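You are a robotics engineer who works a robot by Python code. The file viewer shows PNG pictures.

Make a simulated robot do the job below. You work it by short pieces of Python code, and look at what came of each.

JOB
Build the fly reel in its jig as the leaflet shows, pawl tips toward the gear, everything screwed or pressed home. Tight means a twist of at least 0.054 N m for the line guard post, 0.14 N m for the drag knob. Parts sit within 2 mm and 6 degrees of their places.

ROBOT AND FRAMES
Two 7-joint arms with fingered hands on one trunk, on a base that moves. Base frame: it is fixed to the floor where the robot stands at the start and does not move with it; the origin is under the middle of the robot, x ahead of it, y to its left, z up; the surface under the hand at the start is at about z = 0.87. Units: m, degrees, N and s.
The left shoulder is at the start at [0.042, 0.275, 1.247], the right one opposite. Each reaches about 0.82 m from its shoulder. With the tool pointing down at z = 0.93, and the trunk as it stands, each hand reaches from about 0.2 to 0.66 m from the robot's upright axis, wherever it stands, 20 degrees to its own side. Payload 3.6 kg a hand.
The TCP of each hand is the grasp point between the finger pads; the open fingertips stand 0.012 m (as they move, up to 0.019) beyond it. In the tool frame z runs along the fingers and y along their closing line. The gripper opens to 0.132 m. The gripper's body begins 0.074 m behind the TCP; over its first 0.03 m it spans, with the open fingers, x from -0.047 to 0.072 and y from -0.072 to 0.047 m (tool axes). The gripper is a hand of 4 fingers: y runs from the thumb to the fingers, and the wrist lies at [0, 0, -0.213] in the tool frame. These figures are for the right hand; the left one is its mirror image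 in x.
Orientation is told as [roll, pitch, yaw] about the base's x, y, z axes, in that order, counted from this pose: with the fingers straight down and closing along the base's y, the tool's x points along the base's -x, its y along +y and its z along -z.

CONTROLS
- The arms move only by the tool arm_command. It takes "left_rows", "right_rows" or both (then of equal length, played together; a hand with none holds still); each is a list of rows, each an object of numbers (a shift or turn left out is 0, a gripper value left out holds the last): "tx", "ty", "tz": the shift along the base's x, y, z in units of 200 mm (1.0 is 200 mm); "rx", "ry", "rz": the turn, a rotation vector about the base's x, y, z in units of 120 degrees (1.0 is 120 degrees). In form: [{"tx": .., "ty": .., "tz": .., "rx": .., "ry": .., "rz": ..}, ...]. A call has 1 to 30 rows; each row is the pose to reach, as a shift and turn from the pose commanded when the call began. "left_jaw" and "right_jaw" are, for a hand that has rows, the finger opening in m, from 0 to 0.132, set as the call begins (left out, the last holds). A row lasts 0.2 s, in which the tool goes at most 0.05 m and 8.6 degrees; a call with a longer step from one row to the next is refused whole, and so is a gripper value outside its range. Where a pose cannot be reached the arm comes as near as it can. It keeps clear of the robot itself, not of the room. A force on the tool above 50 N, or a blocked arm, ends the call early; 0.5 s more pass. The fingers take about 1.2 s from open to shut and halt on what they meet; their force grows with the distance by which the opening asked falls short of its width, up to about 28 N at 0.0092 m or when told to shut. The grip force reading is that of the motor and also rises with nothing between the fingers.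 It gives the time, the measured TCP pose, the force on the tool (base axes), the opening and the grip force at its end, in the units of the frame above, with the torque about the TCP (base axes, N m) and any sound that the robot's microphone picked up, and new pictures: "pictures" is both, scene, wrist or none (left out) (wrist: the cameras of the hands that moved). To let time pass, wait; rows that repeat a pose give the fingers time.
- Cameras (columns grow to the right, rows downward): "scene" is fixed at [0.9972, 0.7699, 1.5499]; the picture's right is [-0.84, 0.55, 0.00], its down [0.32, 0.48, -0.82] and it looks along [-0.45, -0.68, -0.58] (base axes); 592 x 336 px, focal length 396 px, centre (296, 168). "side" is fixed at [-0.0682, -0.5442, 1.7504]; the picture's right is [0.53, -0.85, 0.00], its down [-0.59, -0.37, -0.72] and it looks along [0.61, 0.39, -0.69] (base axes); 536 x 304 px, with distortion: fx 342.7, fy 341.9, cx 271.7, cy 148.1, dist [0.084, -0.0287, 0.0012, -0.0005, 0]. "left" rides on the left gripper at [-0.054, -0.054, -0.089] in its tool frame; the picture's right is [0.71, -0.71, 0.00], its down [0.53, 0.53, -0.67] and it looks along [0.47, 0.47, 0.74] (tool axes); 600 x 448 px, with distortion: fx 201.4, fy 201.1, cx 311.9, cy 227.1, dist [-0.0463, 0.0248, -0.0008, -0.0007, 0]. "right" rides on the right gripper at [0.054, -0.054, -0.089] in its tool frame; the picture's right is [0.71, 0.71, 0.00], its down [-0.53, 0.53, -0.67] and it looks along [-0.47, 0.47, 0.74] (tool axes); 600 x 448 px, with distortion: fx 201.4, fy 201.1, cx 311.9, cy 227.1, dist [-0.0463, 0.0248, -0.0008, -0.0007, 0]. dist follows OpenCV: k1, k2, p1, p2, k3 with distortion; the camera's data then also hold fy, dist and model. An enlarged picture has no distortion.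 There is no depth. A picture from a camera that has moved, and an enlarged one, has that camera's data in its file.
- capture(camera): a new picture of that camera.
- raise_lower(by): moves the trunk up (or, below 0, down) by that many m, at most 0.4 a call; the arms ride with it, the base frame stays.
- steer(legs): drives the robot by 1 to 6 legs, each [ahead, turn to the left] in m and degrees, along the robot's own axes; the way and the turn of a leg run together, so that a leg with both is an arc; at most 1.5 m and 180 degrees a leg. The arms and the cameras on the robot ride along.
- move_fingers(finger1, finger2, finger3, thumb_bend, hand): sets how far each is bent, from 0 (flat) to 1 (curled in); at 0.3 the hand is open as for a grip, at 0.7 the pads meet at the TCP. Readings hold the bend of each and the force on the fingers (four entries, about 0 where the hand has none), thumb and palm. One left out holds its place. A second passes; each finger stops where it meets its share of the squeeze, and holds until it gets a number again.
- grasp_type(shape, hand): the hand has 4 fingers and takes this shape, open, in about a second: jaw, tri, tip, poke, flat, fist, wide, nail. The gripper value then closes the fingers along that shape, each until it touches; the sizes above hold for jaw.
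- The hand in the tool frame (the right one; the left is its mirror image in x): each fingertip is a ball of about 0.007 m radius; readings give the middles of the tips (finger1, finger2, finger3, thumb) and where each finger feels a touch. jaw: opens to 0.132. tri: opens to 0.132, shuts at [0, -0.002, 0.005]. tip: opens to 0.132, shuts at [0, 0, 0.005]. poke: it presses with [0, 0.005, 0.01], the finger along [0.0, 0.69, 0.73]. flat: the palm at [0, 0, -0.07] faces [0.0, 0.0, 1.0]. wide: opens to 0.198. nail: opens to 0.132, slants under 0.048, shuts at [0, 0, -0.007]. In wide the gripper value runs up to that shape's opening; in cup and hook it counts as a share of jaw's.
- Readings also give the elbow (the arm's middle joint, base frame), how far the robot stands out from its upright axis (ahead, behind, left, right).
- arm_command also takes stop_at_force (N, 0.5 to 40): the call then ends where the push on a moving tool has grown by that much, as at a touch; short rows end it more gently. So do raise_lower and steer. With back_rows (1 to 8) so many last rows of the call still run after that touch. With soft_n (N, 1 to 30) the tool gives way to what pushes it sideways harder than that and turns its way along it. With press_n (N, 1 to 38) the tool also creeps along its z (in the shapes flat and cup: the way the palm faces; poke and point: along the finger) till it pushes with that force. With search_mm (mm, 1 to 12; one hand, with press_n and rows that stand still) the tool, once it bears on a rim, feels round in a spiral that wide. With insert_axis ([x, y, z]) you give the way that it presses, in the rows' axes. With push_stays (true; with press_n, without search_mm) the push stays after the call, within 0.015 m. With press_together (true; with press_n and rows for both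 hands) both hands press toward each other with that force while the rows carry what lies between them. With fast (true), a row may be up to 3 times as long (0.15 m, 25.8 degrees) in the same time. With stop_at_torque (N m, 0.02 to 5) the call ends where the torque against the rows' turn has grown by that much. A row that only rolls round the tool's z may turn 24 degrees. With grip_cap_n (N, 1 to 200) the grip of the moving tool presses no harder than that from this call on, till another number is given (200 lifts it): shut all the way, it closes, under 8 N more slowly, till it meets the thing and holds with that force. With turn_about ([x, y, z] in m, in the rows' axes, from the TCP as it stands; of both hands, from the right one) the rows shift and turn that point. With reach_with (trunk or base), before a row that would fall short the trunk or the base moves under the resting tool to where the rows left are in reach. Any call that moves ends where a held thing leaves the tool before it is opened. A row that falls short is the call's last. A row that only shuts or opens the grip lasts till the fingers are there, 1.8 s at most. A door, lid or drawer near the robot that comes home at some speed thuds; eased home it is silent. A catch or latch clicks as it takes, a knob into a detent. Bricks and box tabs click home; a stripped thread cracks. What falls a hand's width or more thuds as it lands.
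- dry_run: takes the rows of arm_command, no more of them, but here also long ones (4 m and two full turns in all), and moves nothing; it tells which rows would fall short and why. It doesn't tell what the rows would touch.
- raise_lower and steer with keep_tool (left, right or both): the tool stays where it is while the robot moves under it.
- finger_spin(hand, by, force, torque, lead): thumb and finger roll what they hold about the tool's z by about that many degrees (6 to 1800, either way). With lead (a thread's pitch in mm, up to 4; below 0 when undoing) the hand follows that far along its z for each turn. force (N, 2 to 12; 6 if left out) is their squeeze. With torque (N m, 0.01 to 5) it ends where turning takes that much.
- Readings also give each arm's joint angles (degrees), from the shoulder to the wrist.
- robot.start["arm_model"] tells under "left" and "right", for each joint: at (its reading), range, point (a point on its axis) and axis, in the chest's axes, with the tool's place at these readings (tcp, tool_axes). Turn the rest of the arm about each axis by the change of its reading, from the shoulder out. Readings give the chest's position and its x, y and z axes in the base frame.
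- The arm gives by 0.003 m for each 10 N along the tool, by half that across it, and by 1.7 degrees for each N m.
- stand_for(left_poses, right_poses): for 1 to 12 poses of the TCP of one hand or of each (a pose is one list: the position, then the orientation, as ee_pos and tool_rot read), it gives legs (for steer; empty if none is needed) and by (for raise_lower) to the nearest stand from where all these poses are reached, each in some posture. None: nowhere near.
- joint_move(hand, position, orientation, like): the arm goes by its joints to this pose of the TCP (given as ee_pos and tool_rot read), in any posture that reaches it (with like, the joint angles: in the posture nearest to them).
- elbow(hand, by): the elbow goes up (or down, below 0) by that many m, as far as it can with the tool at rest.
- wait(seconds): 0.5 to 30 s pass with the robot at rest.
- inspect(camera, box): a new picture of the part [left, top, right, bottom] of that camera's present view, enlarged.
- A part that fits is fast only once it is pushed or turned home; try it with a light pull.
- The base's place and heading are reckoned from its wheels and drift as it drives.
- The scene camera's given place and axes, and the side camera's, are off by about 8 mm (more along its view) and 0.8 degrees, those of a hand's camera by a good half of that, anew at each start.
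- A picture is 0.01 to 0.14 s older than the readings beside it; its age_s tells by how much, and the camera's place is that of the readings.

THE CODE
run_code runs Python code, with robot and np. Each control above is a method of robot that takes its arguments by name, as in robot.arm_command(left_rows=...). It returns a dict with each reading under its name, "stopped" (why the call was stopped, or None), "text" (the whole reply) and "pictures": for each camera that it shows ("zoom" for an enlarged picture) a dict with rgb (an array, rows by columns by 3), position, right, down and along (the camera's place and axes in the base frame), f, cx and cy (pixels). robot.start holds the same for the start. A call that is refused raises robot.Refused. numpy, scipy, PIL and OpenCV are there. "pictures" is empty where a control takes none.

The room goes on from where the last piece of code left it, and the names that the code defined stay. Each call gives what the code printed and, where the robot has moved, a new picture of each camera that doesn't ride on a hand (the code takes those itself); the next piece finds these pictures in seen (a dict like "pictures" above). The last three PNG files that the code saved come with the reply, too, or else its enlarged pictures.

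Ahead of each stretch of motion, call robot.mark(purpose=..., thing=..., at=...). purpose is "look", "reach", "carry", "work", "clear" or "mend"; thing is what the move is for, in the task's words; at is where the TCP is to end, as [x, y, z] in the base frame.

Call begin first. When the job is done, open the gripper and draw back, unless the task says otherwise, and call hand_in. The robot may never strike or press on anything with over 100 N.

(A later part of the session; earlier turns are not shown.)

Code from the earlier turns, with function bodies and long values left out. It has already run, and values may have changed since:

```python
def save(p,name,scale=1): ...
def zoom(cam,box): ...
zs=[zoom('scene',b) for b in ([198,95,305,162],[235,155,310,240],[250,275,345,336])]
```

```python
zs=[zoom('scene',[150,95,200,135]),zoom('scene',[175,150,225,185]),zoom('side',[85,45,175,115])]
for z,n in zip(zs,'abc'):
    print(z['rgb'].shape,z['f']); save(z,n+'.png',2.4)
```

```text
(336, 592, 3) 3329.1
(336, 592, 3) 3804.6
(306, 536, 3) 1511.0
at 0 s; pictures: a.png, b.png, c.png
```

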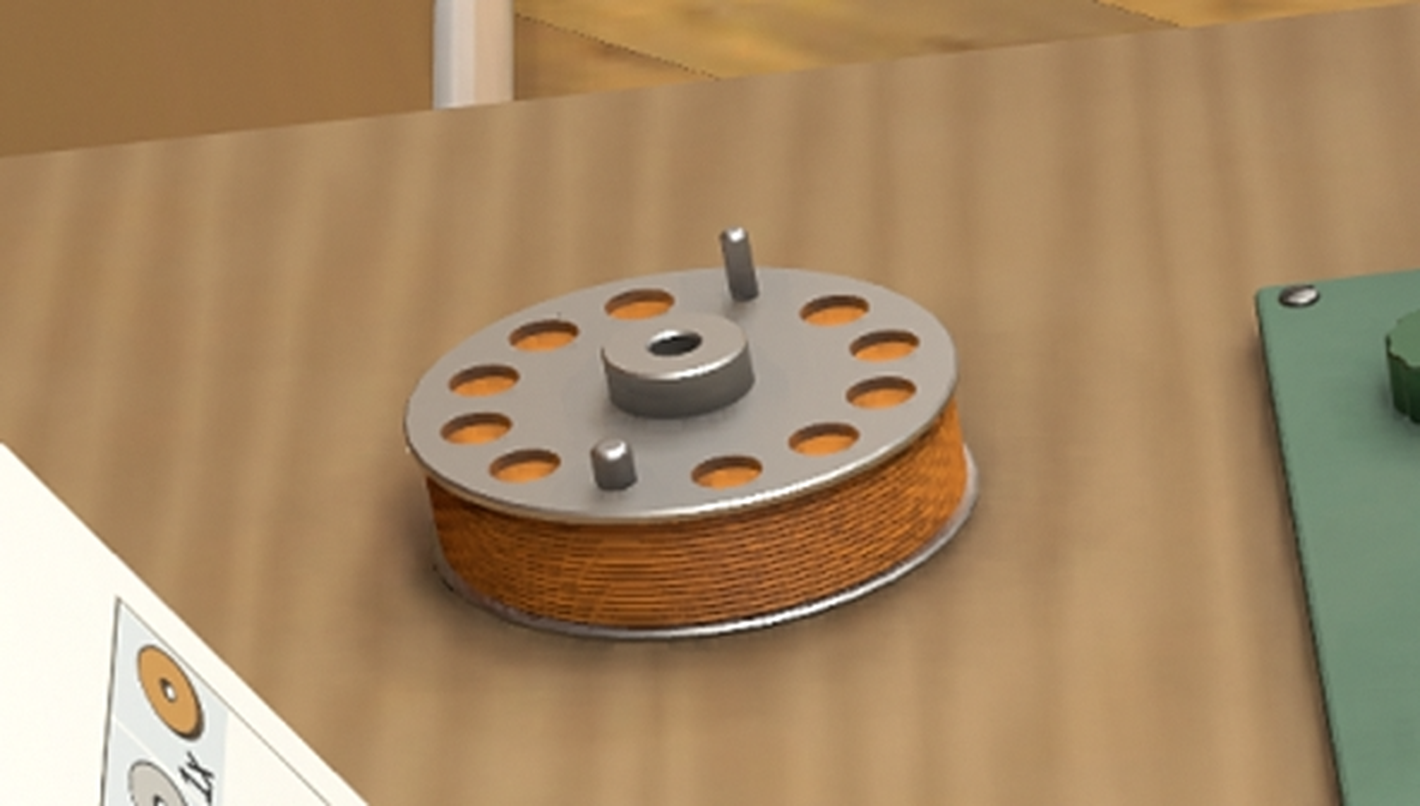

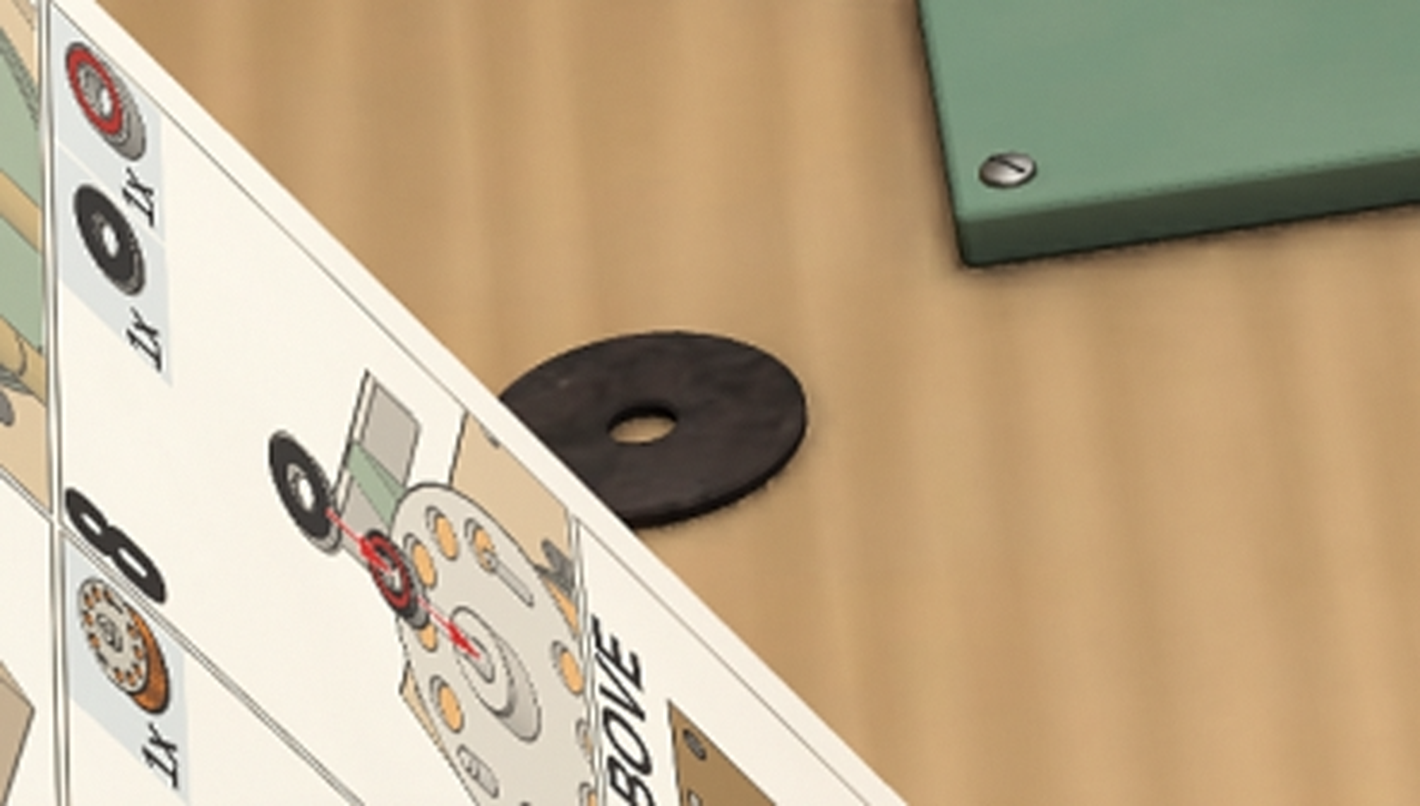

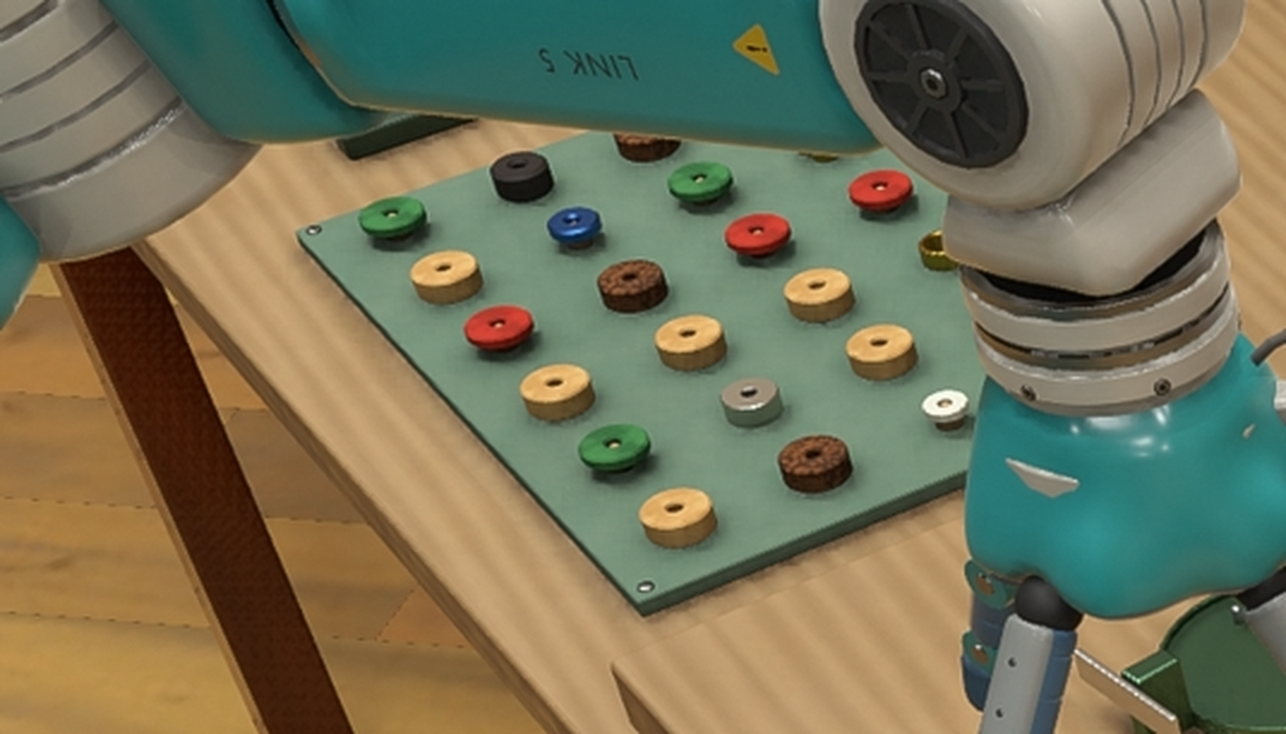

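```python
from scipy.spatial.transform import Rotation as Rot
from scipy.optimize import least_squares
import pickle
np.set_printoptions(precision=4,suppress=True,linewidth=160)
print({k:v for k,v in robot.start['pictures']['side'].items() if k!='rgb'})
rr=robot.capture(camera='right')
print({k:v for k,v in rr['pictures']['right'].items() if k!='rgb'})
print(rr.keys())
print(robot.start['arm_model'])
zs=[zoom('side',[238,172,368,304]),zoom('side',[215,150,280,200]),zoom('right',[200,0,420,255])]
for z,n in zip(zs,'abc'):
    print(z['rgb'].shape,z['f'],z['cx'],z['cy']); save(z,n+'.png',2.4)
```

```text
{'position': array([-0.0682, -0.5442,  1.7504]), 'right': array([ 0.5342, -0.8453,  0.    ]), 'down': array([-0.5856, -0.3701, -0.7212]), 'along': array([ 0.6097,  0.3853, -0.6927]), 'f': 342.7, 'cx': 271.7, 'cy': 148.1, 'fy': 341.9, 'dist': array([ 0.084 , -0.0287,  0.0012, -0.0005,  0.    ]), 'model': 'radial', 'age_s': 0.093}
{'position': array([ 0.3465, -0.4724,  1.2234]), 'right': array([-0.7069,  0.7073,  0.0008]), 'down': array([0.5268, 0.5258, 0.6678]), 'along': array([ 0.4719,  0.4726, -0.7443]), 'f': 201.4, 'cx': 311.9, 'cy': 227.1, 'fy': 201.1, 'dist': array([-0.0463,  0.0248, -0.0008, -0.0007,  0.    ]), 'model': 'radial', 'age_s': 0.114}
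dict_keys(['stopped', 'text', 'taken', 'pictures'])
{'left': {'at': [101.74, 34.57, -68.25, 91.89, -74.33, 97.35, -9.7], 'range': [[-66.0, 170.0], [-23.0, 147.0], [-147.0, 147.0], [2.0, 144.0], [-164.0, 164.0], [-115.0, 115.0], [-172.0, 172.0]], 'point': [[0.0189, 0.2146, 0.0015], [0.0386, 0.2755, 0.0246], [0.126, 0.2969, 0.0503], [0.3358, 0.3184, 0.1143], [0.3784, 0.234, 0.1344], [0.4108, 0.0425, 0.1598], [0.4114, 0.0425, 0.1048]], 'axis': [[0.0003, -0.9554, -0.2955], [-0.2042, -0.2893, 0.9352], [-0.9342, -0.228, -0.2745], [0.2981, -0.0758, -0.9515], [-0.1653, 0.9777, -0.1297], [0.9857, 0.1682, 0.0116], [-0.0118, -0.0002, 0.9999]], 'slides': [False, False, False, False, False, False, False], 'tcp': [0.4133, 0.0426, -0.0531], 'tool_axes': [[-0.9999, 0.0002, -0.0118], [0.0002, 1.0, 0.0002], [0.0118, 0.0002, -0.9999]]}, 'right': {'at': [53.47, 82.14, -28.82, 106.93, -82.33, 109.43, 128.41], 'range': [[-66.0, 170.0], [-23.0, 147.0], [-147.0, 147.0], [2.0, 144.0], [-164.0, 164.0], [-115.0, 115.0], [-172.0, 172.0]], 'point': [[0.0189, -0.2145, 0.0015], [0.0351, -0.2801, 0.0093], [0.0669, -0.3681, 0.0118], [0.1666, -0.5639, 0.0284], [0.2513, -0.5334, 0.0637], [0.3953, -0.4187, 0.1305], [0.3959, -0.4187, 0.0755]], 'axis': [[-0.0003, -0.9553, 0.2956], [-0.5947, -0.2375, -0.7681], [0.3402, -0.94, 0.0273], [-0.3516, -0.1002, 0.9308], [0.7353, 0.5857, 0.3409], [-0.6211, 0.7837, -0.0068], [0.0111, 0.0001, -0.9999]], 'slides': [False, False, False, False, False, False, False], 'tcp': [0.3977, -0.4186, -0.0824], 'tool_axes': [[-0.9999, 0.0001, -0.0111], [0.0001, 1.0, 0.0001], [0.0111, 0.0001, -0.9999]]}}
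(306, 536, 3) 809.0 194.7 -56.3
(306, 536, 3) 2098.3 415.6 -11.4
(447, 600, 3) 347.0 302.9 397.8
at 0 s; pictures: a.png, b.png, c.png
```

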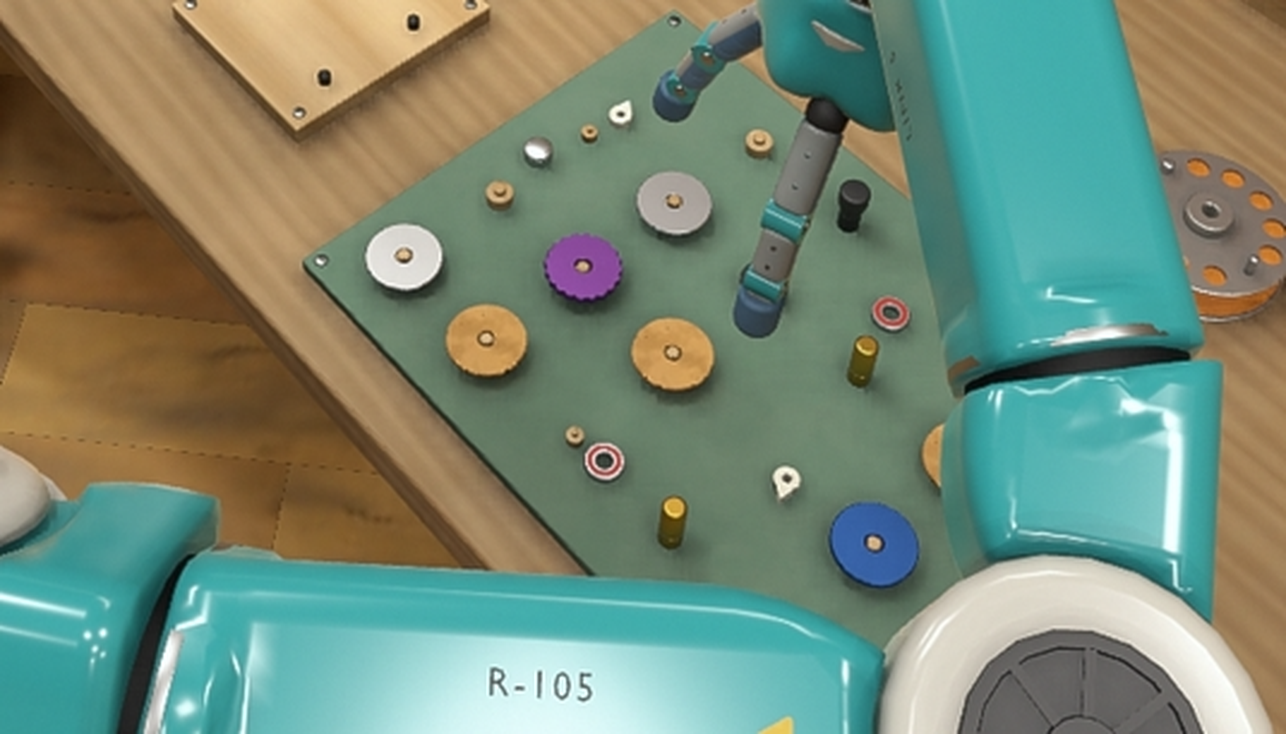

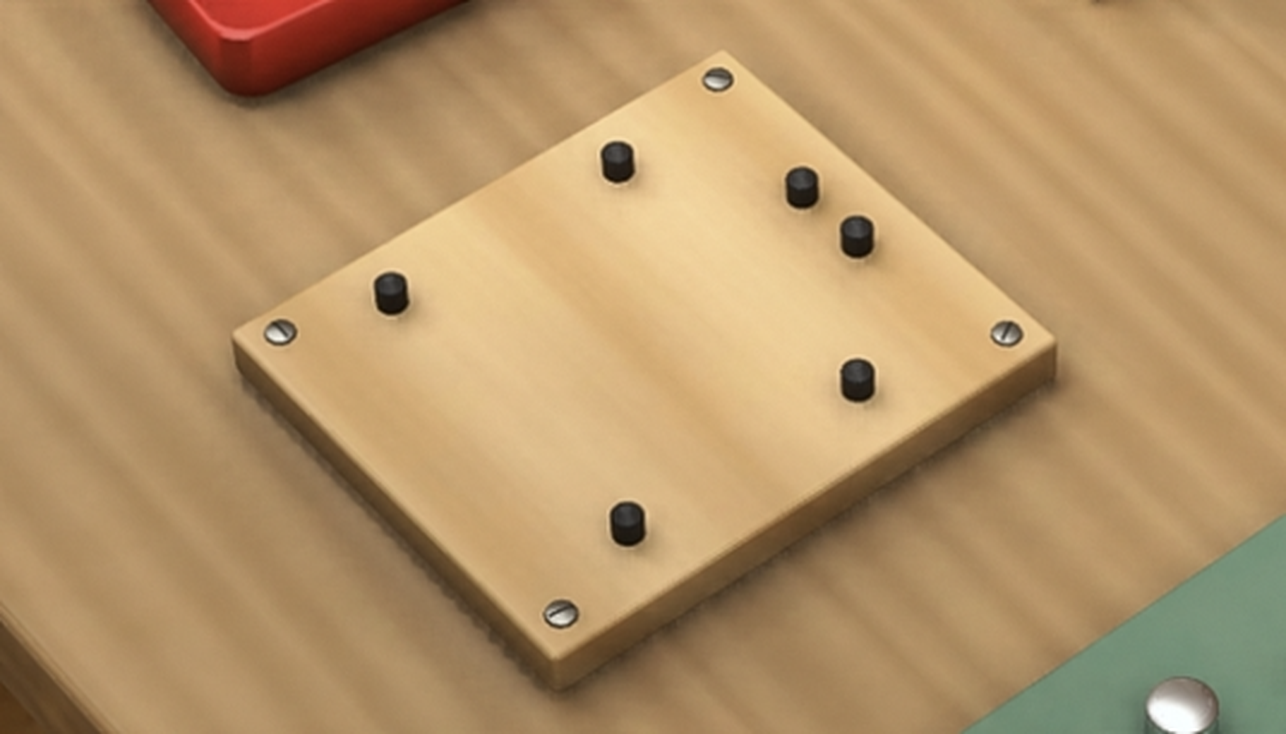

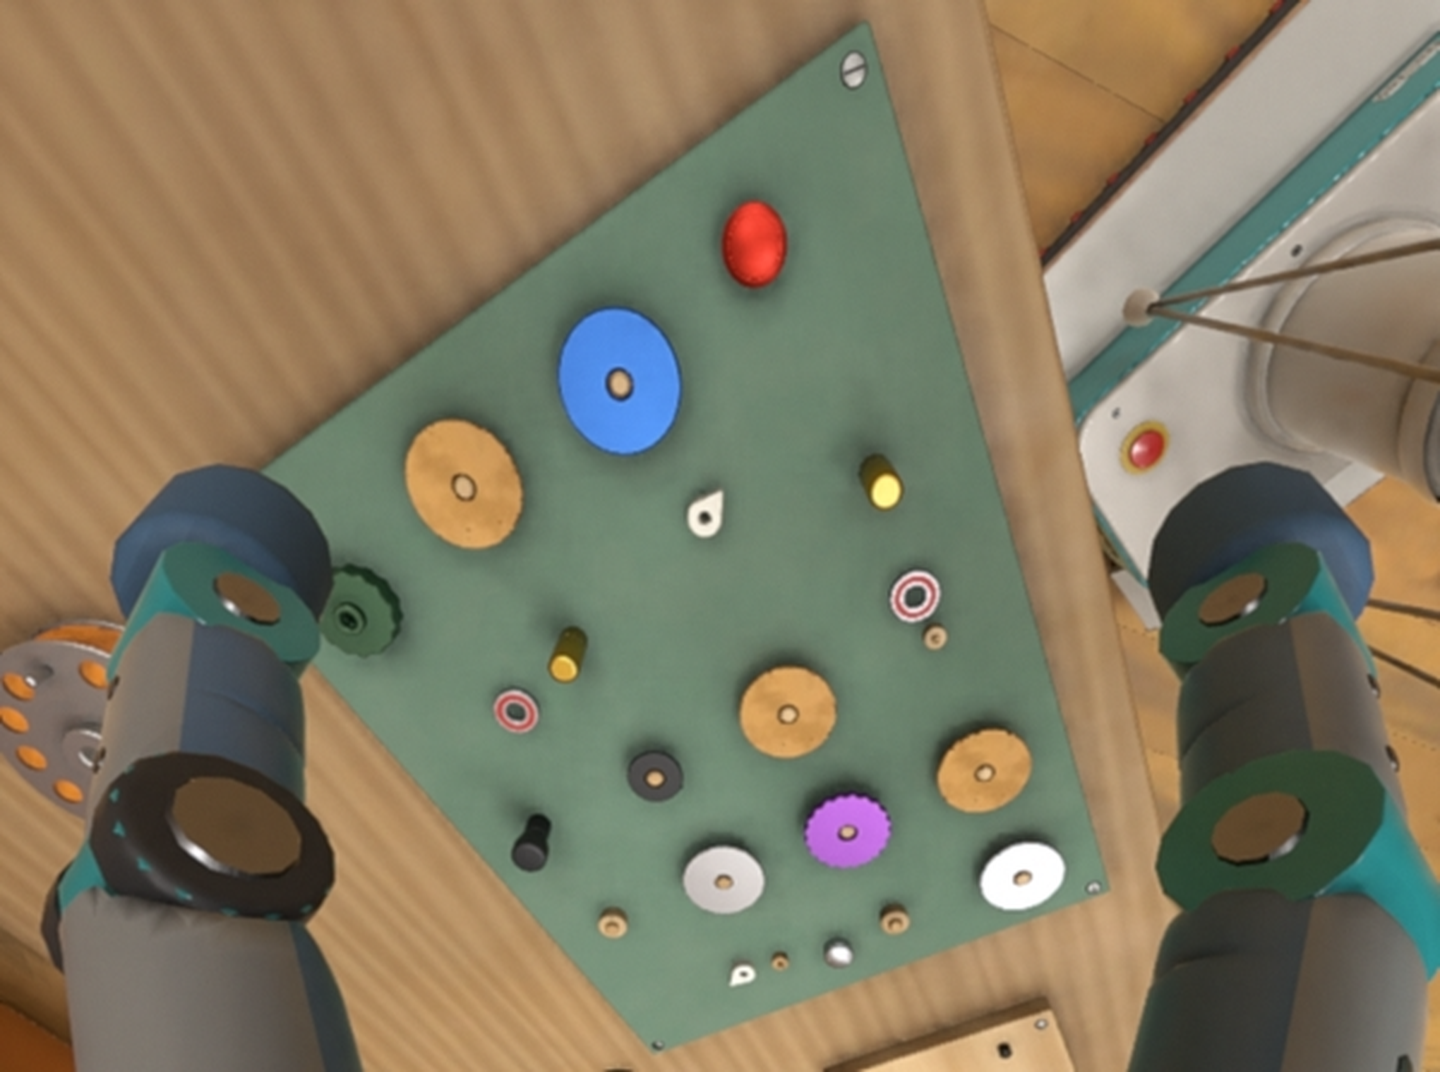

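```python
S=2.4
CORR={c:np.zeros(6) for c in ('scene','side','left','right')}
def Z(cam,box):
    p=dict(zoom(cam,box)); p['cam']=cam; return p
def campose(p,corr=None):
    c=(corr or CORR)[p['cam']]
    R=np.array([p['right'],p['down'],p['along']]).T
    U,_,Vt=np.linalg.svd(R); R=U@Vt
    return np.array(p['position'])+R@c[:3], R@Rot.from_rotvec(c[3:]).as_matrix()
def proj(p,X,corr=None):
    o,R=campose(p,corr); Y=(np.asarray(X)-o)@R
    x=Y[...,0]/Y[...,2]; y=Y[...,1]/Y[...,2]
    if 'dist' in p and p['dist'] is not None:
        k1,k2,p1,p2,k3=p['dist']; r2=x*x+y*y; k=1+k1*r2+k2*r2*r2
        x,y=x*k+2*p1*x*y+p2*(r2+2*x*x), y*k+p1*(r2+2*y*y)+2*p2*x*y
        return np.stack([p['f']*x+p['cx'],p['fy']*y+p['cy']],-1)
    return np.stack([p['f']*x+p['cx'],p['f']*y+p['cy']],-1)
def ray(p,uv,corr=None):
    o,R=campose(p,corr); d=R@np.array([(uv[0]-p['cx'])/p['f'],(uv[1]-p['cy'])/p['f'],1]); return o,d/np.linalg.norm(d)
def onz(p,uv,z,s=S):
    o,d=ray(p,np.array(uv)/s); return o+d*(z-o[2])/d[2]
def tri(obs,s=S):
    A=np.zeros((3,3));b=np.zeros(3)
    for p,uv in obs:
        o,d=ray(p,np.array(uv)/s); M=np.eye(3)-np.outer(d,d); A+=M;b+=M@o
    return np.linalg.solve(A,b)
P={}
P['sc_mat']=Z('scene',[198,95,305,162]);P['si_mat']=Z('side',[238,172,368,304]);P['r_mat']=Z('right',[200,0,420,255])
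P['sc_jig']=Z('scene',[235,155,310,240]);P['si_jig']=Z('side',[215,150,280,200]);P['sc_frame']=Z('scene',[250,275,345,336])
P['sc_spool']=Z('scene',[150,95,200,135])
OBS=[]
def add(pn,d,w=1.0):
    for k,uv in d.items(): OBS.append((pn,k,np.array(uv)/S,w))
add('sc_mat',dict(mA=(1257,605),mB=(245,750),mC=(141,177),mD=(983,78),steel1=(1112,529),steel2=(573,473),gear=(816,436),cork1=(1054,408),cork2=(772,327),cork3=(473,152),blue=(691,125),black=(538,356),post1=(948,135),post2=(498,189),bear1=(980,287),bear2=(378,306),pawl1=(738,210),pawl2=(530,618),knob=(246,183),cap=(864,100),handle=(292,326),cw=(737,600)))
add('si_mat',dict(mA=(321,260),mB=(673,20),steel1=(403,254),steel2=(674,200),gear=(583,266),cork1=(486,338),cork2=(673,352),blue=(874,543),post1=(674,505),post2=(866,344),bear1=(604,461),bear2=(891,313),pawl1=(786,478),pawl2=(621,113),handle=(854,191),cw=(538,149),spool=(1211,210)))
add('r_mat',dict(mD=(853,69),mA=(1093,887),mB=(657,1046),steel1=(1022,877),steel2=(724,882),gear=(847,832),cork1=(985,773),cork2=(788,714),cork3=(463,487),blue=(620,383),black=(655,778),post1=(884,490),post2=(564,668),bear1=(915,596),bear2=(516,711),pawl1=(705,517),pawl2=(743,974),knob=(348,618),cap=(755,243),handle=(530,853),cw=(839,954),J1=(1041,1024)))
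add('sc_jig',dict(J1=(863,58),J2=(956,259),J3=(519,330),J4=(457,119),p1=(791,63),p2=(864,232),p3=(641,268),p4=(522,213),p5=(510,173),p6=(581,95)))
add('si_jig',dict(J2=(280,331),J1=(561,613),J4=(1006,333),J3=(717,79),p1=(627,510),p2=(391,280),p3=(618,150),p4=(802,176),p5=(857,224),p6=(857,367)))
add('sc_spool',dict(spool=(674,343)))
def bundle(verbose=True):
    global CORR,PT
    names=[k for k in dict.fromkeys(o[1] for o in OBS) if sum(o[1]==k for o in OBS)>1]
    X0=np.array([tri([(P[o[0]],o[2]) for o in OBS if o[1]==k],1) for k in names])
    cams=list(CORR)
    def unpack(x): return {c:x[6*i:6*i+6] for i,c in enumerate(cams)},x[24:].reshape(-1,3)
    def res(x):
        c,X=unpack(x); r=[]
        for pn,k,uv,w in OBS:
            if k in names: r+=list((proj(P[pn],X[names.index(k)],c)-uv)*w/0.6)
        for n in cams:
            s=(0.008,0.014) if n in('scene','side') else (0.004,0.008)
            r+=list(c[n][:3]/s[0])+list(c[n][3:]/s[1])
        return np.array(r)
    sol=least_squares(res,np.r_[np.concatenate([CORR[c] for c in cams]),X0.ravel()],loss='soft_l1',x_scale=0.001)
    c,X=unpack(sol.x); CORR={k:v.copy() for k,v in c.items()}; PT=dict(zip(names,X))
    if verbose:
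        print('rms',np.sqrt(np.mean(sol.fun**2)))
        for k in cams: print(k,CORR[k][:3]*1000,np.degrees(CORR[k][3:]))
        for k in names: print(k,PT[k])
bundle()
P['l_frame']=Z('left',[0,40,130,170]);P['l_jig']=Z('left',[230,0,450,80]);P['si_frame']=Z('side',[165,85,220,130])
for z,n in zip(('l_frame','l_jig','si_frame'),'abc'): save(P[z],n+'.png',S)
```

```text
rms 0.2980158432491638
scene [0.0179 0.415  2.6786] [ 0.0013 -0.2267 -0.5243]
side [-0.311   1.9364 -6.4895] [ 0.2266 -0.3052  0.2041]
left [0. 0. 0.] [ 0. -0.  0.]
right [-0.258   1.2165  1.2067] [ 0.0757 -0.271   0.0843]
mA [ 0.4019 -0.1452  0.8695]
mB [ 0.659  -0.2252  0.869 ]
mD [ 0.3004 -0.4671  0.8674]
steel1 [ 0.4229 -0.1854  0.8795]
steel2 [ 0.5327 -0.2914  0.8788]
gear [ 0.4676 -0.2711  0.8805]
cork1 [ 0.4024 -0.2504  0.8797]
cork2 [ 0.4469 -0.3362  0.879 ]
cork3 [ 0.4714 -0.4872  0.8778]
blue [ 0.4059 -0.4667  0.8784]
black [ 0.5121 -0.3565  0.879 ]
post1 [ 0.3615 -0.3813  0.8991]
post2 [ 0.4915 -0.4219  0.8986]
bear1 [ 0.3777 -0.335   0.8728]
bear2 [ 0.5337 -0.421   0.872 ]
pawl1 [ 0.4165 -0.4159  0.8738]
pawl2 [ 0.5734 -0.2353  0.875 ]
knob [ 0.5429 -0.494   0.8834]
cap [ 0.3478 -0.46    0.8748]
handle [ 0.5765 -0.3776  0.8977]
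cw [ 0.5244 -0.21    0.8776]
spool [ 0.6735 -0.5442  0.8899]
J1 [ 0.4762 -0.0766  0.8739]
J2 [0.5094 0.029  0.8749]
J3 [ 0.6338 -0.0102  0.8745]
J4 [ 0.6007 -0.1157  0.8736]
p1 [ 0.5032 -0.0761  0.8821]
p2 [0.5309 0.0119 0.8826]
p3 [ 0.5947 -0.0084  0.8822]
p4 [ 0.6112 -0.051   0.882 ]
p5 [ 0.6049 -0.071   0.882 ]
p6 [ 0.5671 -0.0961  0.8818]
at 0 s; pictures: a.png, b.png, c.png
```

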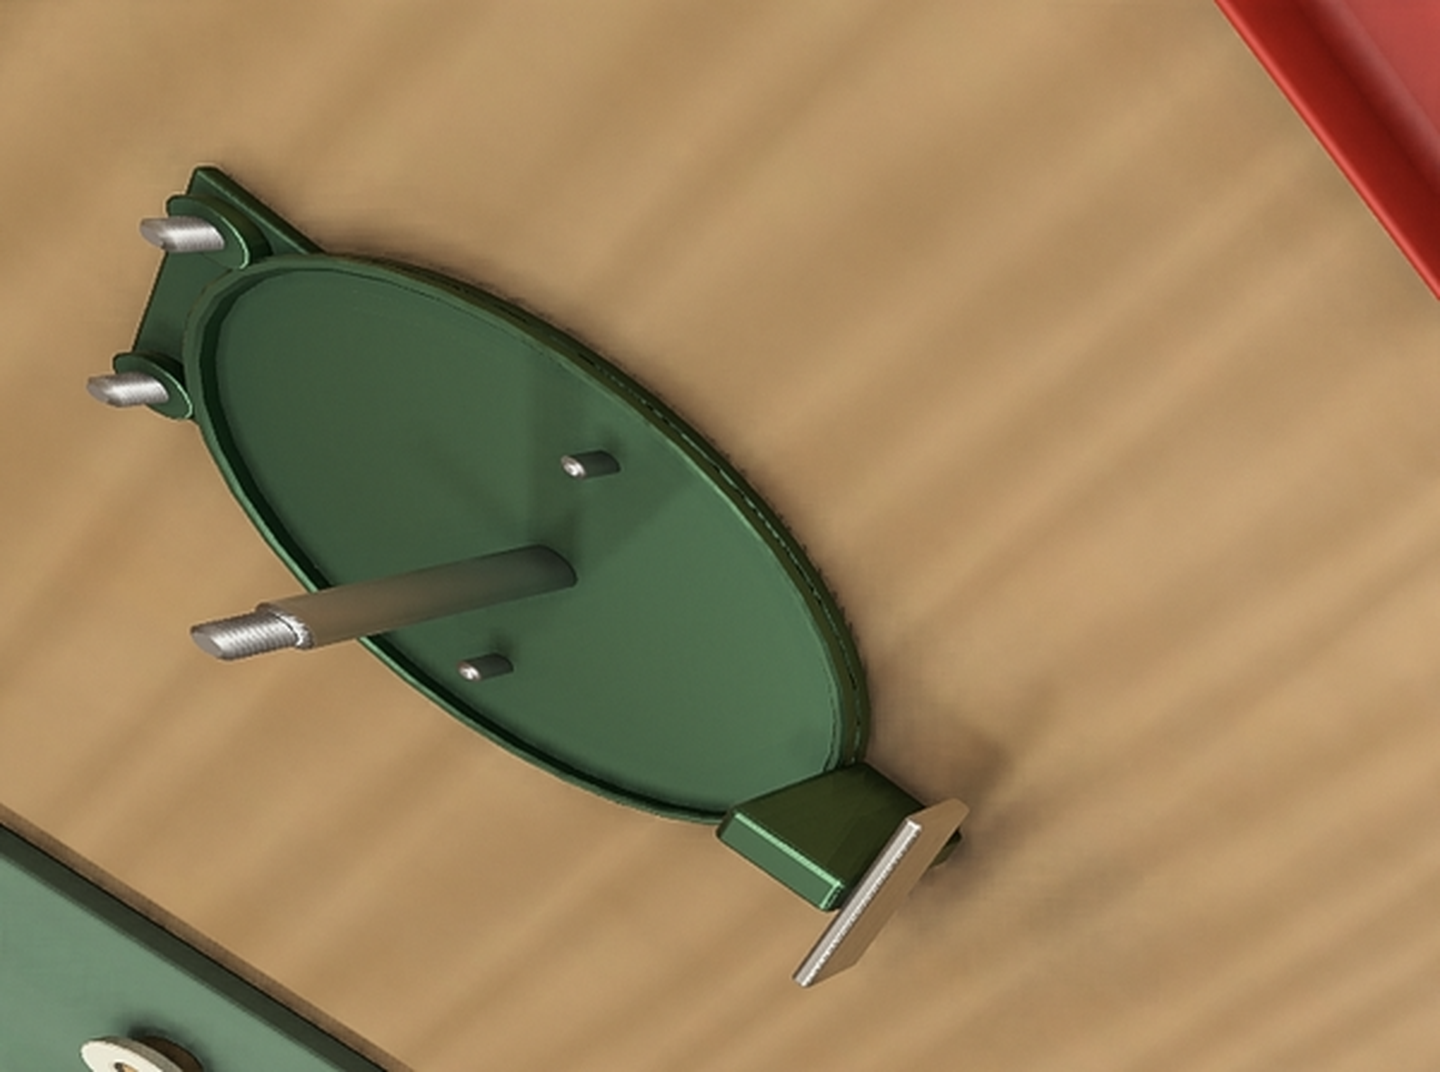

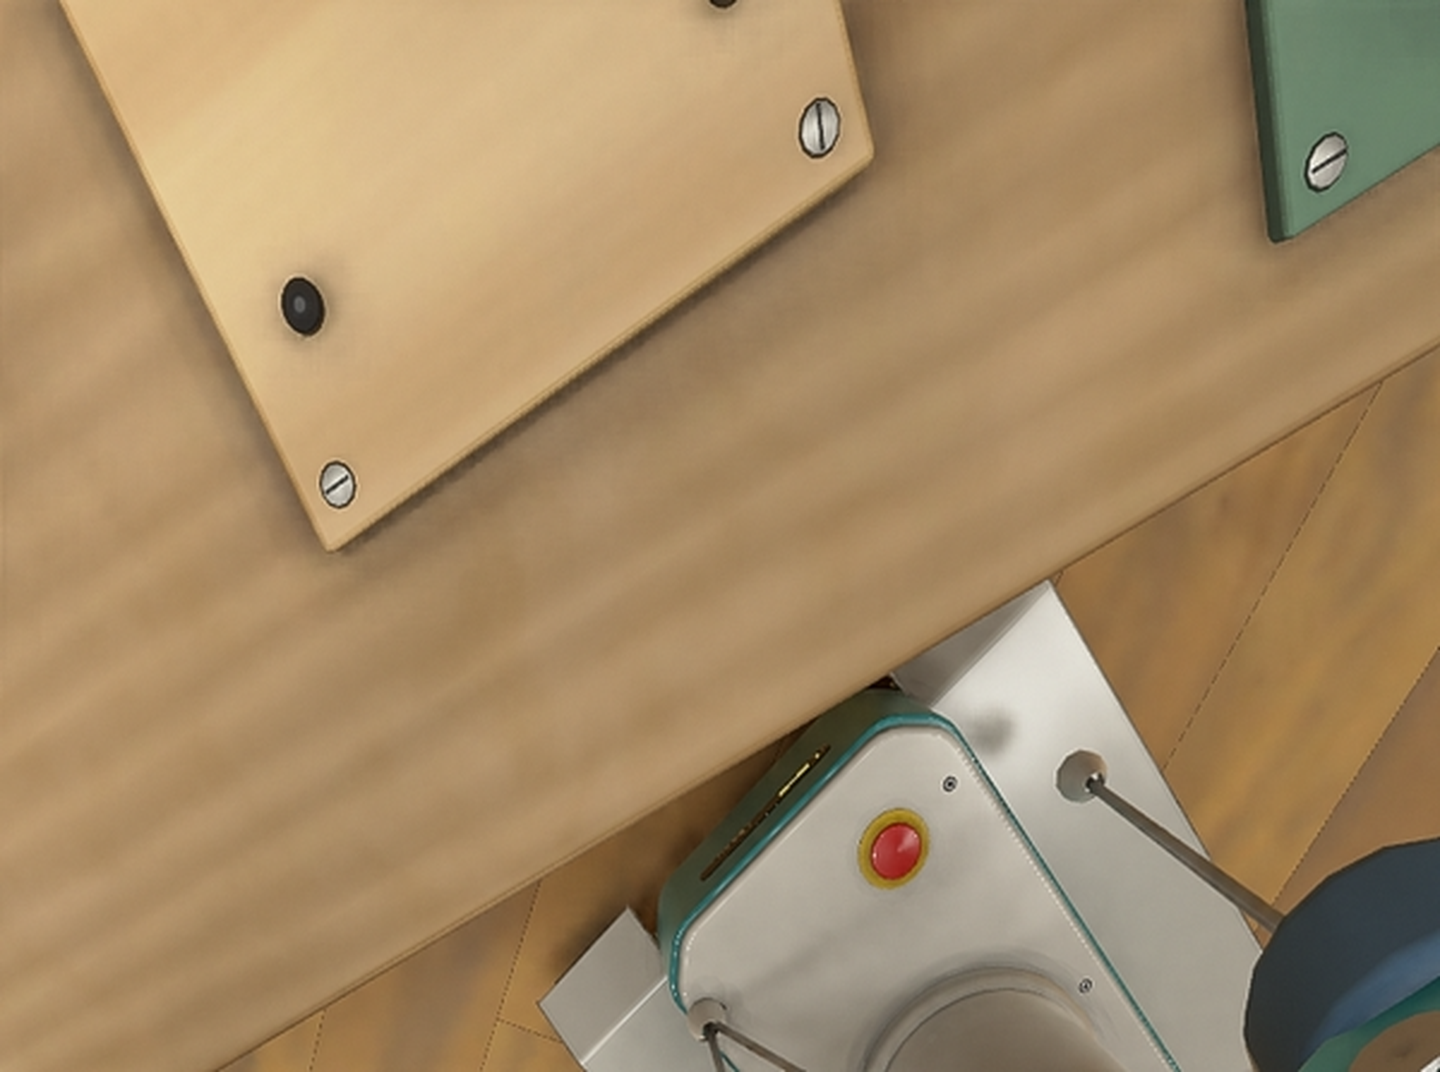

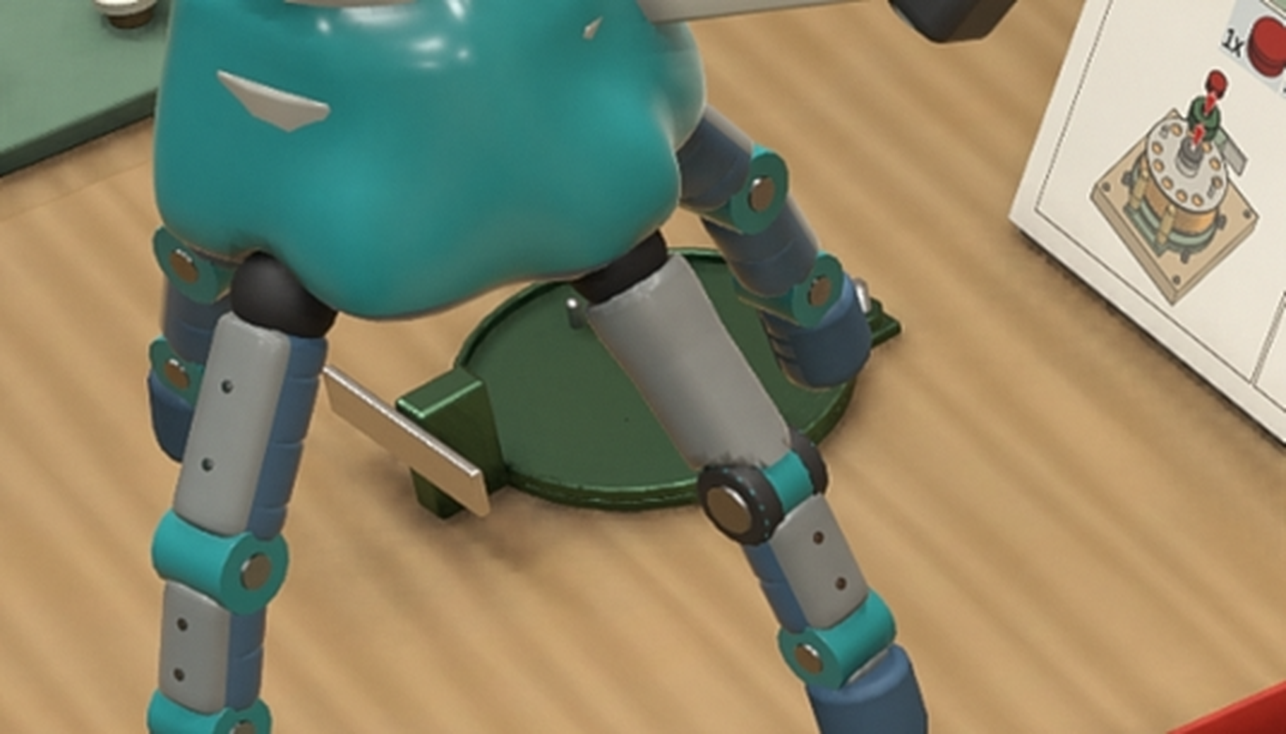

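```python
add('sc_frame',dict(f_sp=(659,229),f_pw1=(581,297),f_pw2=(746,660),f_s1=(274,449),f_s2=(368,690),f_ft1=(1031,76),f_ft2=(1212,400)))
add('l_frame',dict(f_sp=(211,638),f_pw1=(572,465),f_pw2=(469,670),f_s1=(155,232),f_s2=(104,388),f_ft1=(912,822),f_ft2=(803,981)),0.5)
add('l_jig',dict(J2=(337,484),J1=(819,127),mA=(1327,161),p2=(300,304)),0.7)
add('si_frame',dict(f_pw2=(572,305),f_ft1=(480,480),f_ft2=(328,369)),0.5)
bundle()
```

```text
rms 0.34830454389808946
scene [ 0.1914 -1.7923  8.238 ] [ 0.08   -0.1706 -0.7267]
side [ 0.392   1.3407 -6.4657] [ 0.0434 -0.3229  0.1455]
left [-4.9532 -0.3471  0.8863] [ 0.0654 -0.2395 -0.2207]
right [-0.2303  0.0425 -0.9396] [ 0.2533 -0.1758  0.0702]
mA [ 0.3986 -0.1484  0.871 ]
mB [ 0.6552 -0.2278  0.8696]
mD [ 0.2978 -0.4693  0.8693]
steel1 [ 0.4196 -0.1884  0.8809]
steel2 [ 0.5293 -0.2939  0.8799]
gear [ 0.4643 -0.2737  0.8818]
cork1 [ 0.3992 -0.2532  0.8812]
cork2 [ 0.4438 -0.3385  0.8803]
cork3 [ 0.4684 -0.4891  0.8791]
blue [ 0.4031 -0.4687  0.8799]
black [ 0.5088 -0.3587  0.8802]
post1 [ 0.3587 -0.3837  0.9007]
post2 [ 0.4885 -0.4239  0.8997]
bear1 [ 0.3748 -0.3375  0.8745]
bear2 [ 0.5305 -0.423   0.873 ]
pawl1 [ 0.4136 -0.4181  0.8753]
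pawl2 [ 0.5698 -0.2379  0.8759]
knob [ 0.5398 -0.4957  0.8844]
cap [ 0.3451 -0.4621  0.8765]
handle [ 0.5732 -0.3796  0.8985]
cw [ 0.5208 -0.2127  0.8786]
spool [ 0.6702 -0.5456  0.8904]
J1 [ 0.4725 -0.0801  0.8751]
J2 [0.5053 0.0251 0.8758]
J3 [ 0.6296 -0.0136  0.875 ]
J4 [ 0.5967 -0.1188  0.8743]
p1 [ 0.4994 -0.0795  0.8831]
p2 [0.5269 0.0084 0.8834]
p3 [ 0.5905 -0.0118  0.8828]
p4 [ 0.6072 -0.0542  0.8826]
p5 [ 0.6009 -0.0742  0.8826]
p6 [ 0.5632 -0.0993  0.8826]
f_sp [0.7368 0.3653 0.929 ]
f_pw1 [0.7304 0.3335 0.8732]
f_pw2 [0.7428 0.3987 0.8733]
f_s1 [0.7845 0.3352 0.8782]
f_s2 [0.7923 0.3766 0.878 ]
f_ft1 [0.6583 0.349  0.8934]
f_ft2 [0.6701 0.4106 0.8935]
at 0 s; pictures: none, as the robot has not moved
```

```python
L=[[0.737,0.365,0.90,0,0,-90],[0.737,0.365,0.97,0,0,-90],[0.545,-0.045,0.91,0,0,84]]
R_=[[0.670,-0.546,0.875,0,0,0],[0.670,-0.546,0.96,0,0,0],[0.545,-0.045,0.89,0,0,30],[0.345,-0.462,0.88,0,0,0],[0.42,-0.188,0.88,0,0,0],[0.54,-0.496,0.88,0,0,0]]
r=robot.stand_for(left_poses=L,right_poses=R_); print(r['text'])
sc=dict(robot.start['pictures']['scene']);sc['cam']='scene'
si=Z('side',[0,0,536,304]); print(si['f'],si['cx'],si['cy']); save(si,'a.png',S); save(sc,'b.png',S)
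```

```text
legs: [[0.3, 0.0]]
by: 0.1
349.8 271.1 149.5
at 0 s; pictures: scene, side, a.png, b.png
```

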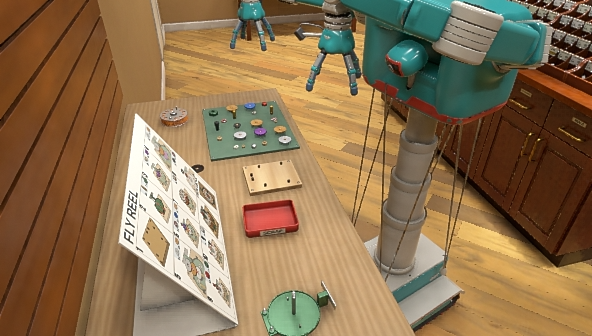

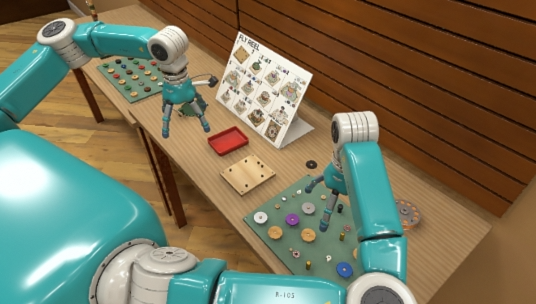

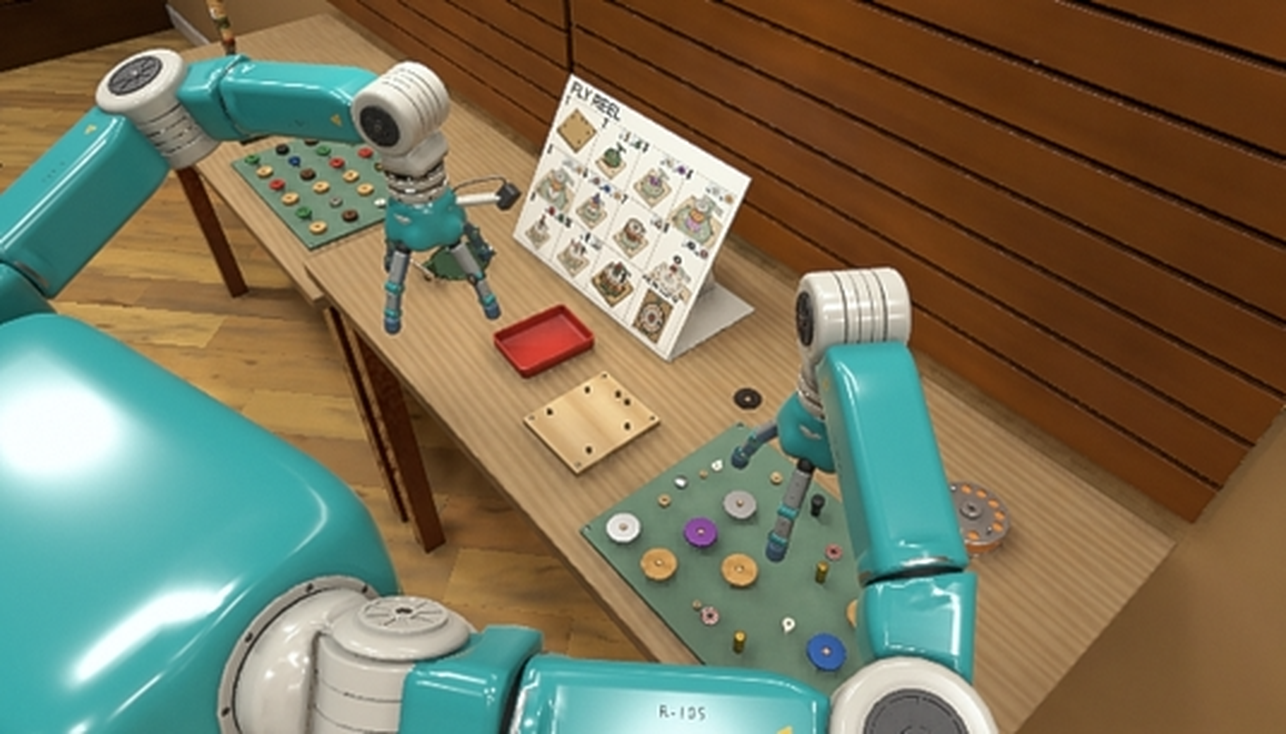

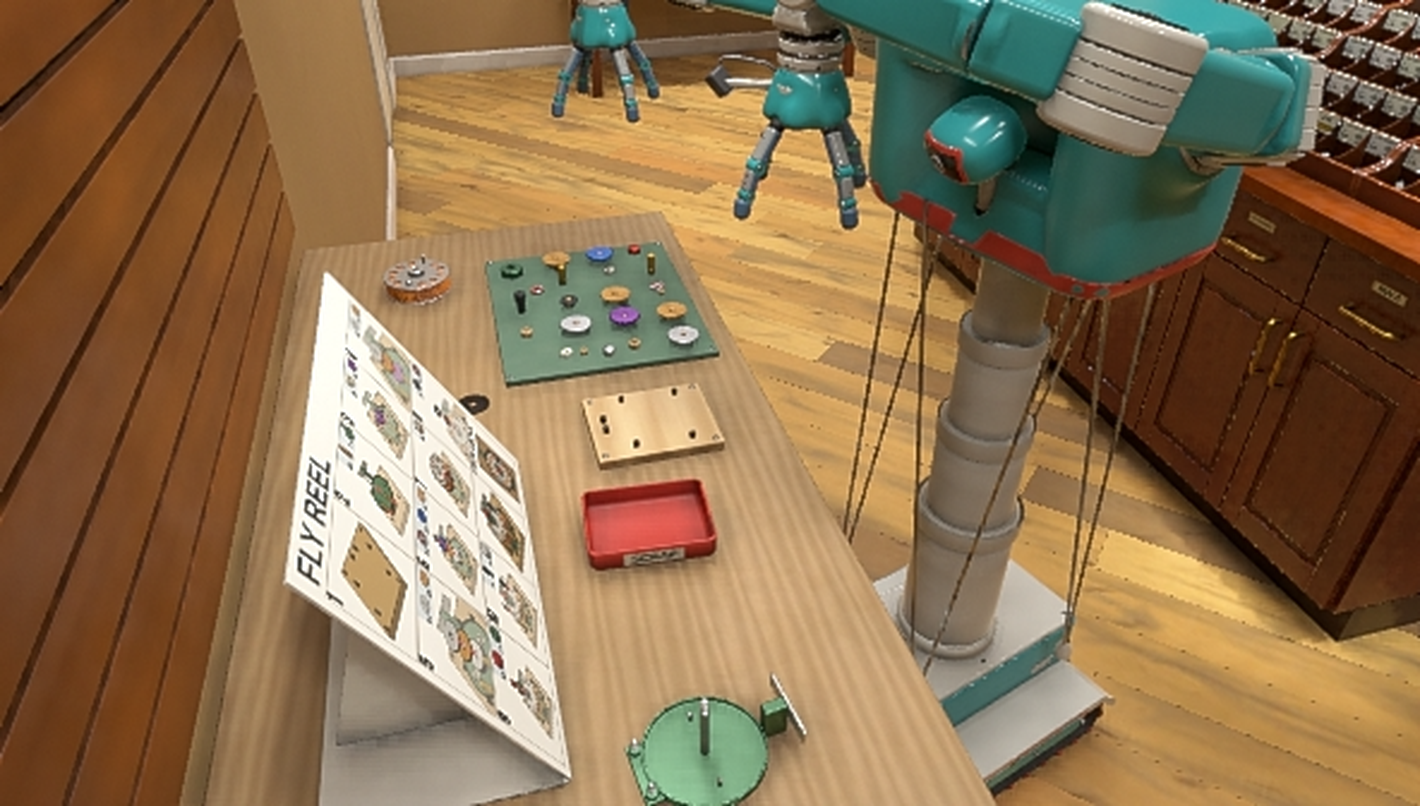

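```python
for a,b in (((514,238),(571,778)),((668,360),(518,458)),((572,73),(286,583)),((751,180),(328,272))):
    print('leaflet',tri([(si,a),(sc,b)]))
print('table edge',onz(si,(305,265),0.862),onz(si,(660,662),0.862),onz(sc,(660,213),0.862),onz(sc,(995,805),0.862))
print('tray',tri([(si,(495,335)),(sc,(715,540))]),tri([(si,(593,338)),(sc,(584,490))]))
R0=np.diag([-1.,1,-1])
def Rtool(rpy): return Rot.from_euler('xyz',rpy,degrees=True).as_matrix()@R0
ST=dict(robot.start)
def pose(h): return np.array(ST[h+'_ee_pos']),Rtool(ST[h+'_tool_rot'])
def row(p0,Ra,p,Rb):
    d=(np.array(p)-p0)/0.2; rv=np.degrees(Rot.from_matrix(Rb@Ra.T).as_rotvec())/120
    return dict(tx=float(d[0]),ty=float(d[1]),tz=float(d[2]),rx=float(rv[0]),ry=float(rv[1]),rz=float(rv[2]))
def dry(h,poses,off=(0,0,0)):
    p0,Ra=pose(h)
    rows=[row(p0,Ra,np.array(q[:3])-off,Rtool([0,0,q[3]])) for q in poses]
    r=robot.dry_run(**{h+'_rows':rows}); return r
off=np.array([0.14,0,0])
r=dry('right',[[0.50,-0.42,1.0,0],[0.359,-0.384,0.885,0],[0.375,-0.3375,0.877,0],[0.399,-0.253,0.88,0],[0.42,-0.188,0.88,0],[0.545,-0.045,0.88,0],[0.345,-0.462,0.877,0],[0.67,-0.546,0.875,0],[0.67,-0.546,0.96,0]],off)
print(r['text'],r.keys())
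for y0 in (-90,-45,0,45,90):
  for sg in (174,-186):
    r=dry('left',[[0.737,0.365,0.97,y0],[0.737,0.365,0.905,y0],[0.737,0.365,0.96,y0],[0.67,0.23,0.96,y0+sg/3],[0.61,0.09,0.96,y0+2*sg/3],[0.545,-0.045,0.96,y0+sg],[0.545,-0.045,0.915,y0+sg]],off)
    print(y0,sg,r['text'][:400])
```

```text
leaflet [0.8401 0.3298 0.8664]
leaflet [ 0.714  -0.0715  0.8686]
leaflet [0.9868 0.2864 1.1283]
leaflet [ 0.8579 -0.1176  1.1237]
table edge [0.5889 0.593  0.862 ] [ 0.3029 -0.3153  0.862 ] [ 0.2261 -0.5862  0.862 ] [0.5687 0.5259 0.862 ]
tray [0.606  0.176  0.8842] [0.6818 0.041  0.8861]
every row is in reach
right fingertips at the last pose, as now bent (base frame): [[0.457, -0.547, 0.956], [0.529, -0.475, 0.956], [0.601, -0.547, 0.956], [0.529, -0.62, 0.956]] dict_keys(['stopped', 'text', 'every row is in reach', 'right fingertips at the last pose, as now bent (base frame)', 'pictures'])
-90 174 every row is in reach
left fingertips at the last pose, as now bent (base frame): [[0.412, 0.026, 0.911], [0.332, -0.039, 0.911], [0.397, -0.119, 0.911], [0.477, -0.054, 0.911]]
-90 -186 left hand would fall short: row 4, 5 (row 4: joint 7 at its end (1 is at the shoulder); short by 0.094 m and 38.0 degrees; another posture of the arm reaches the last pose; with reach_with the robot looks for a place from which the rows are in reach)
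left fingertips at the last pose, as now bent (base frame): [[0.412, 0.026, 0.911], [0.332, -0.039, 0.911], [0.397, -0.119, 0.911], [0.477, -0.054, 0
-45 174 every row is in reach
left fingertips at the last pose, as now bent (base frame): [[0.359, 0.011, 0.911], [0.348, -0.092, 0.911], [0.451, -0.103, 0.911], [0.461, 0.0, 0.911]]
-45 -186 left hand would fall short: row 5, 6 (row 5: joint 7 at its end (1 is at the shoulder); short by 0.057 m and 24.0 degrees; another posture of the arm reaches the last pose; with reach_with the robot looks for a place from which the rows are in reach)
left fingertips at the last pose, as now bent (base frame): [[0.359, 0.011, 0.911], [0.348, -0.092, 0.911], [0.451, -0.103, 0.911], [0.461, 0.0, 0.91
0 174 every row is in reach
left fingertips at the last pose, as now bent (base frame): [[0.332, -0.039, 0.911], [0.397, -0.119, 0.911], [0.477, -0.054, 0.911], [0.412, 0.026, 0.911]]
0 -186 every row is in reach
left fingertips at the last pose, as now bent (base frame): [[0.332, -0.039, 0.911], [0.397, -0.119, 0.911], [0.477, -0.054, 0.911], [0.412, 0.026, 0.911]]
45 174 every row is in reach
left fingertips at the last pose, as now bent (base frame): [[0.348, -0.092, 0.911], [0.451, -0.103, 0.911], [0.461, 0.0, 0.911], [0.359, 0.011, 0.911]]
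45 -186 every row is in reach
left fingertips at the last pose, as now bent (base frame): [[0.348, -0.092, 0.911], [0.451, -0.103, 0.911], [0.461, 0.0, 0.911], [0.359, 0.011, 0.911]]
90 174 every row is in reach
left fingertips at the last pose, as now bent (base frame): [[0.397, -0.119, 0.911], [0.477, -0.054, 0.911], [0.412, 0.026, 0.911], [0.332, -0.039, 0.911]]
90 -186 every row is in reach
left fingertips at the last pose, as now bent (base frame): [[0.397, -0.119, 0.911], [0.477, -0.054, 0.911], [0.412, 0.026, 0.911], [0.332, -0.039, 0.911]]
at 0 s; pictures: scene, side
```

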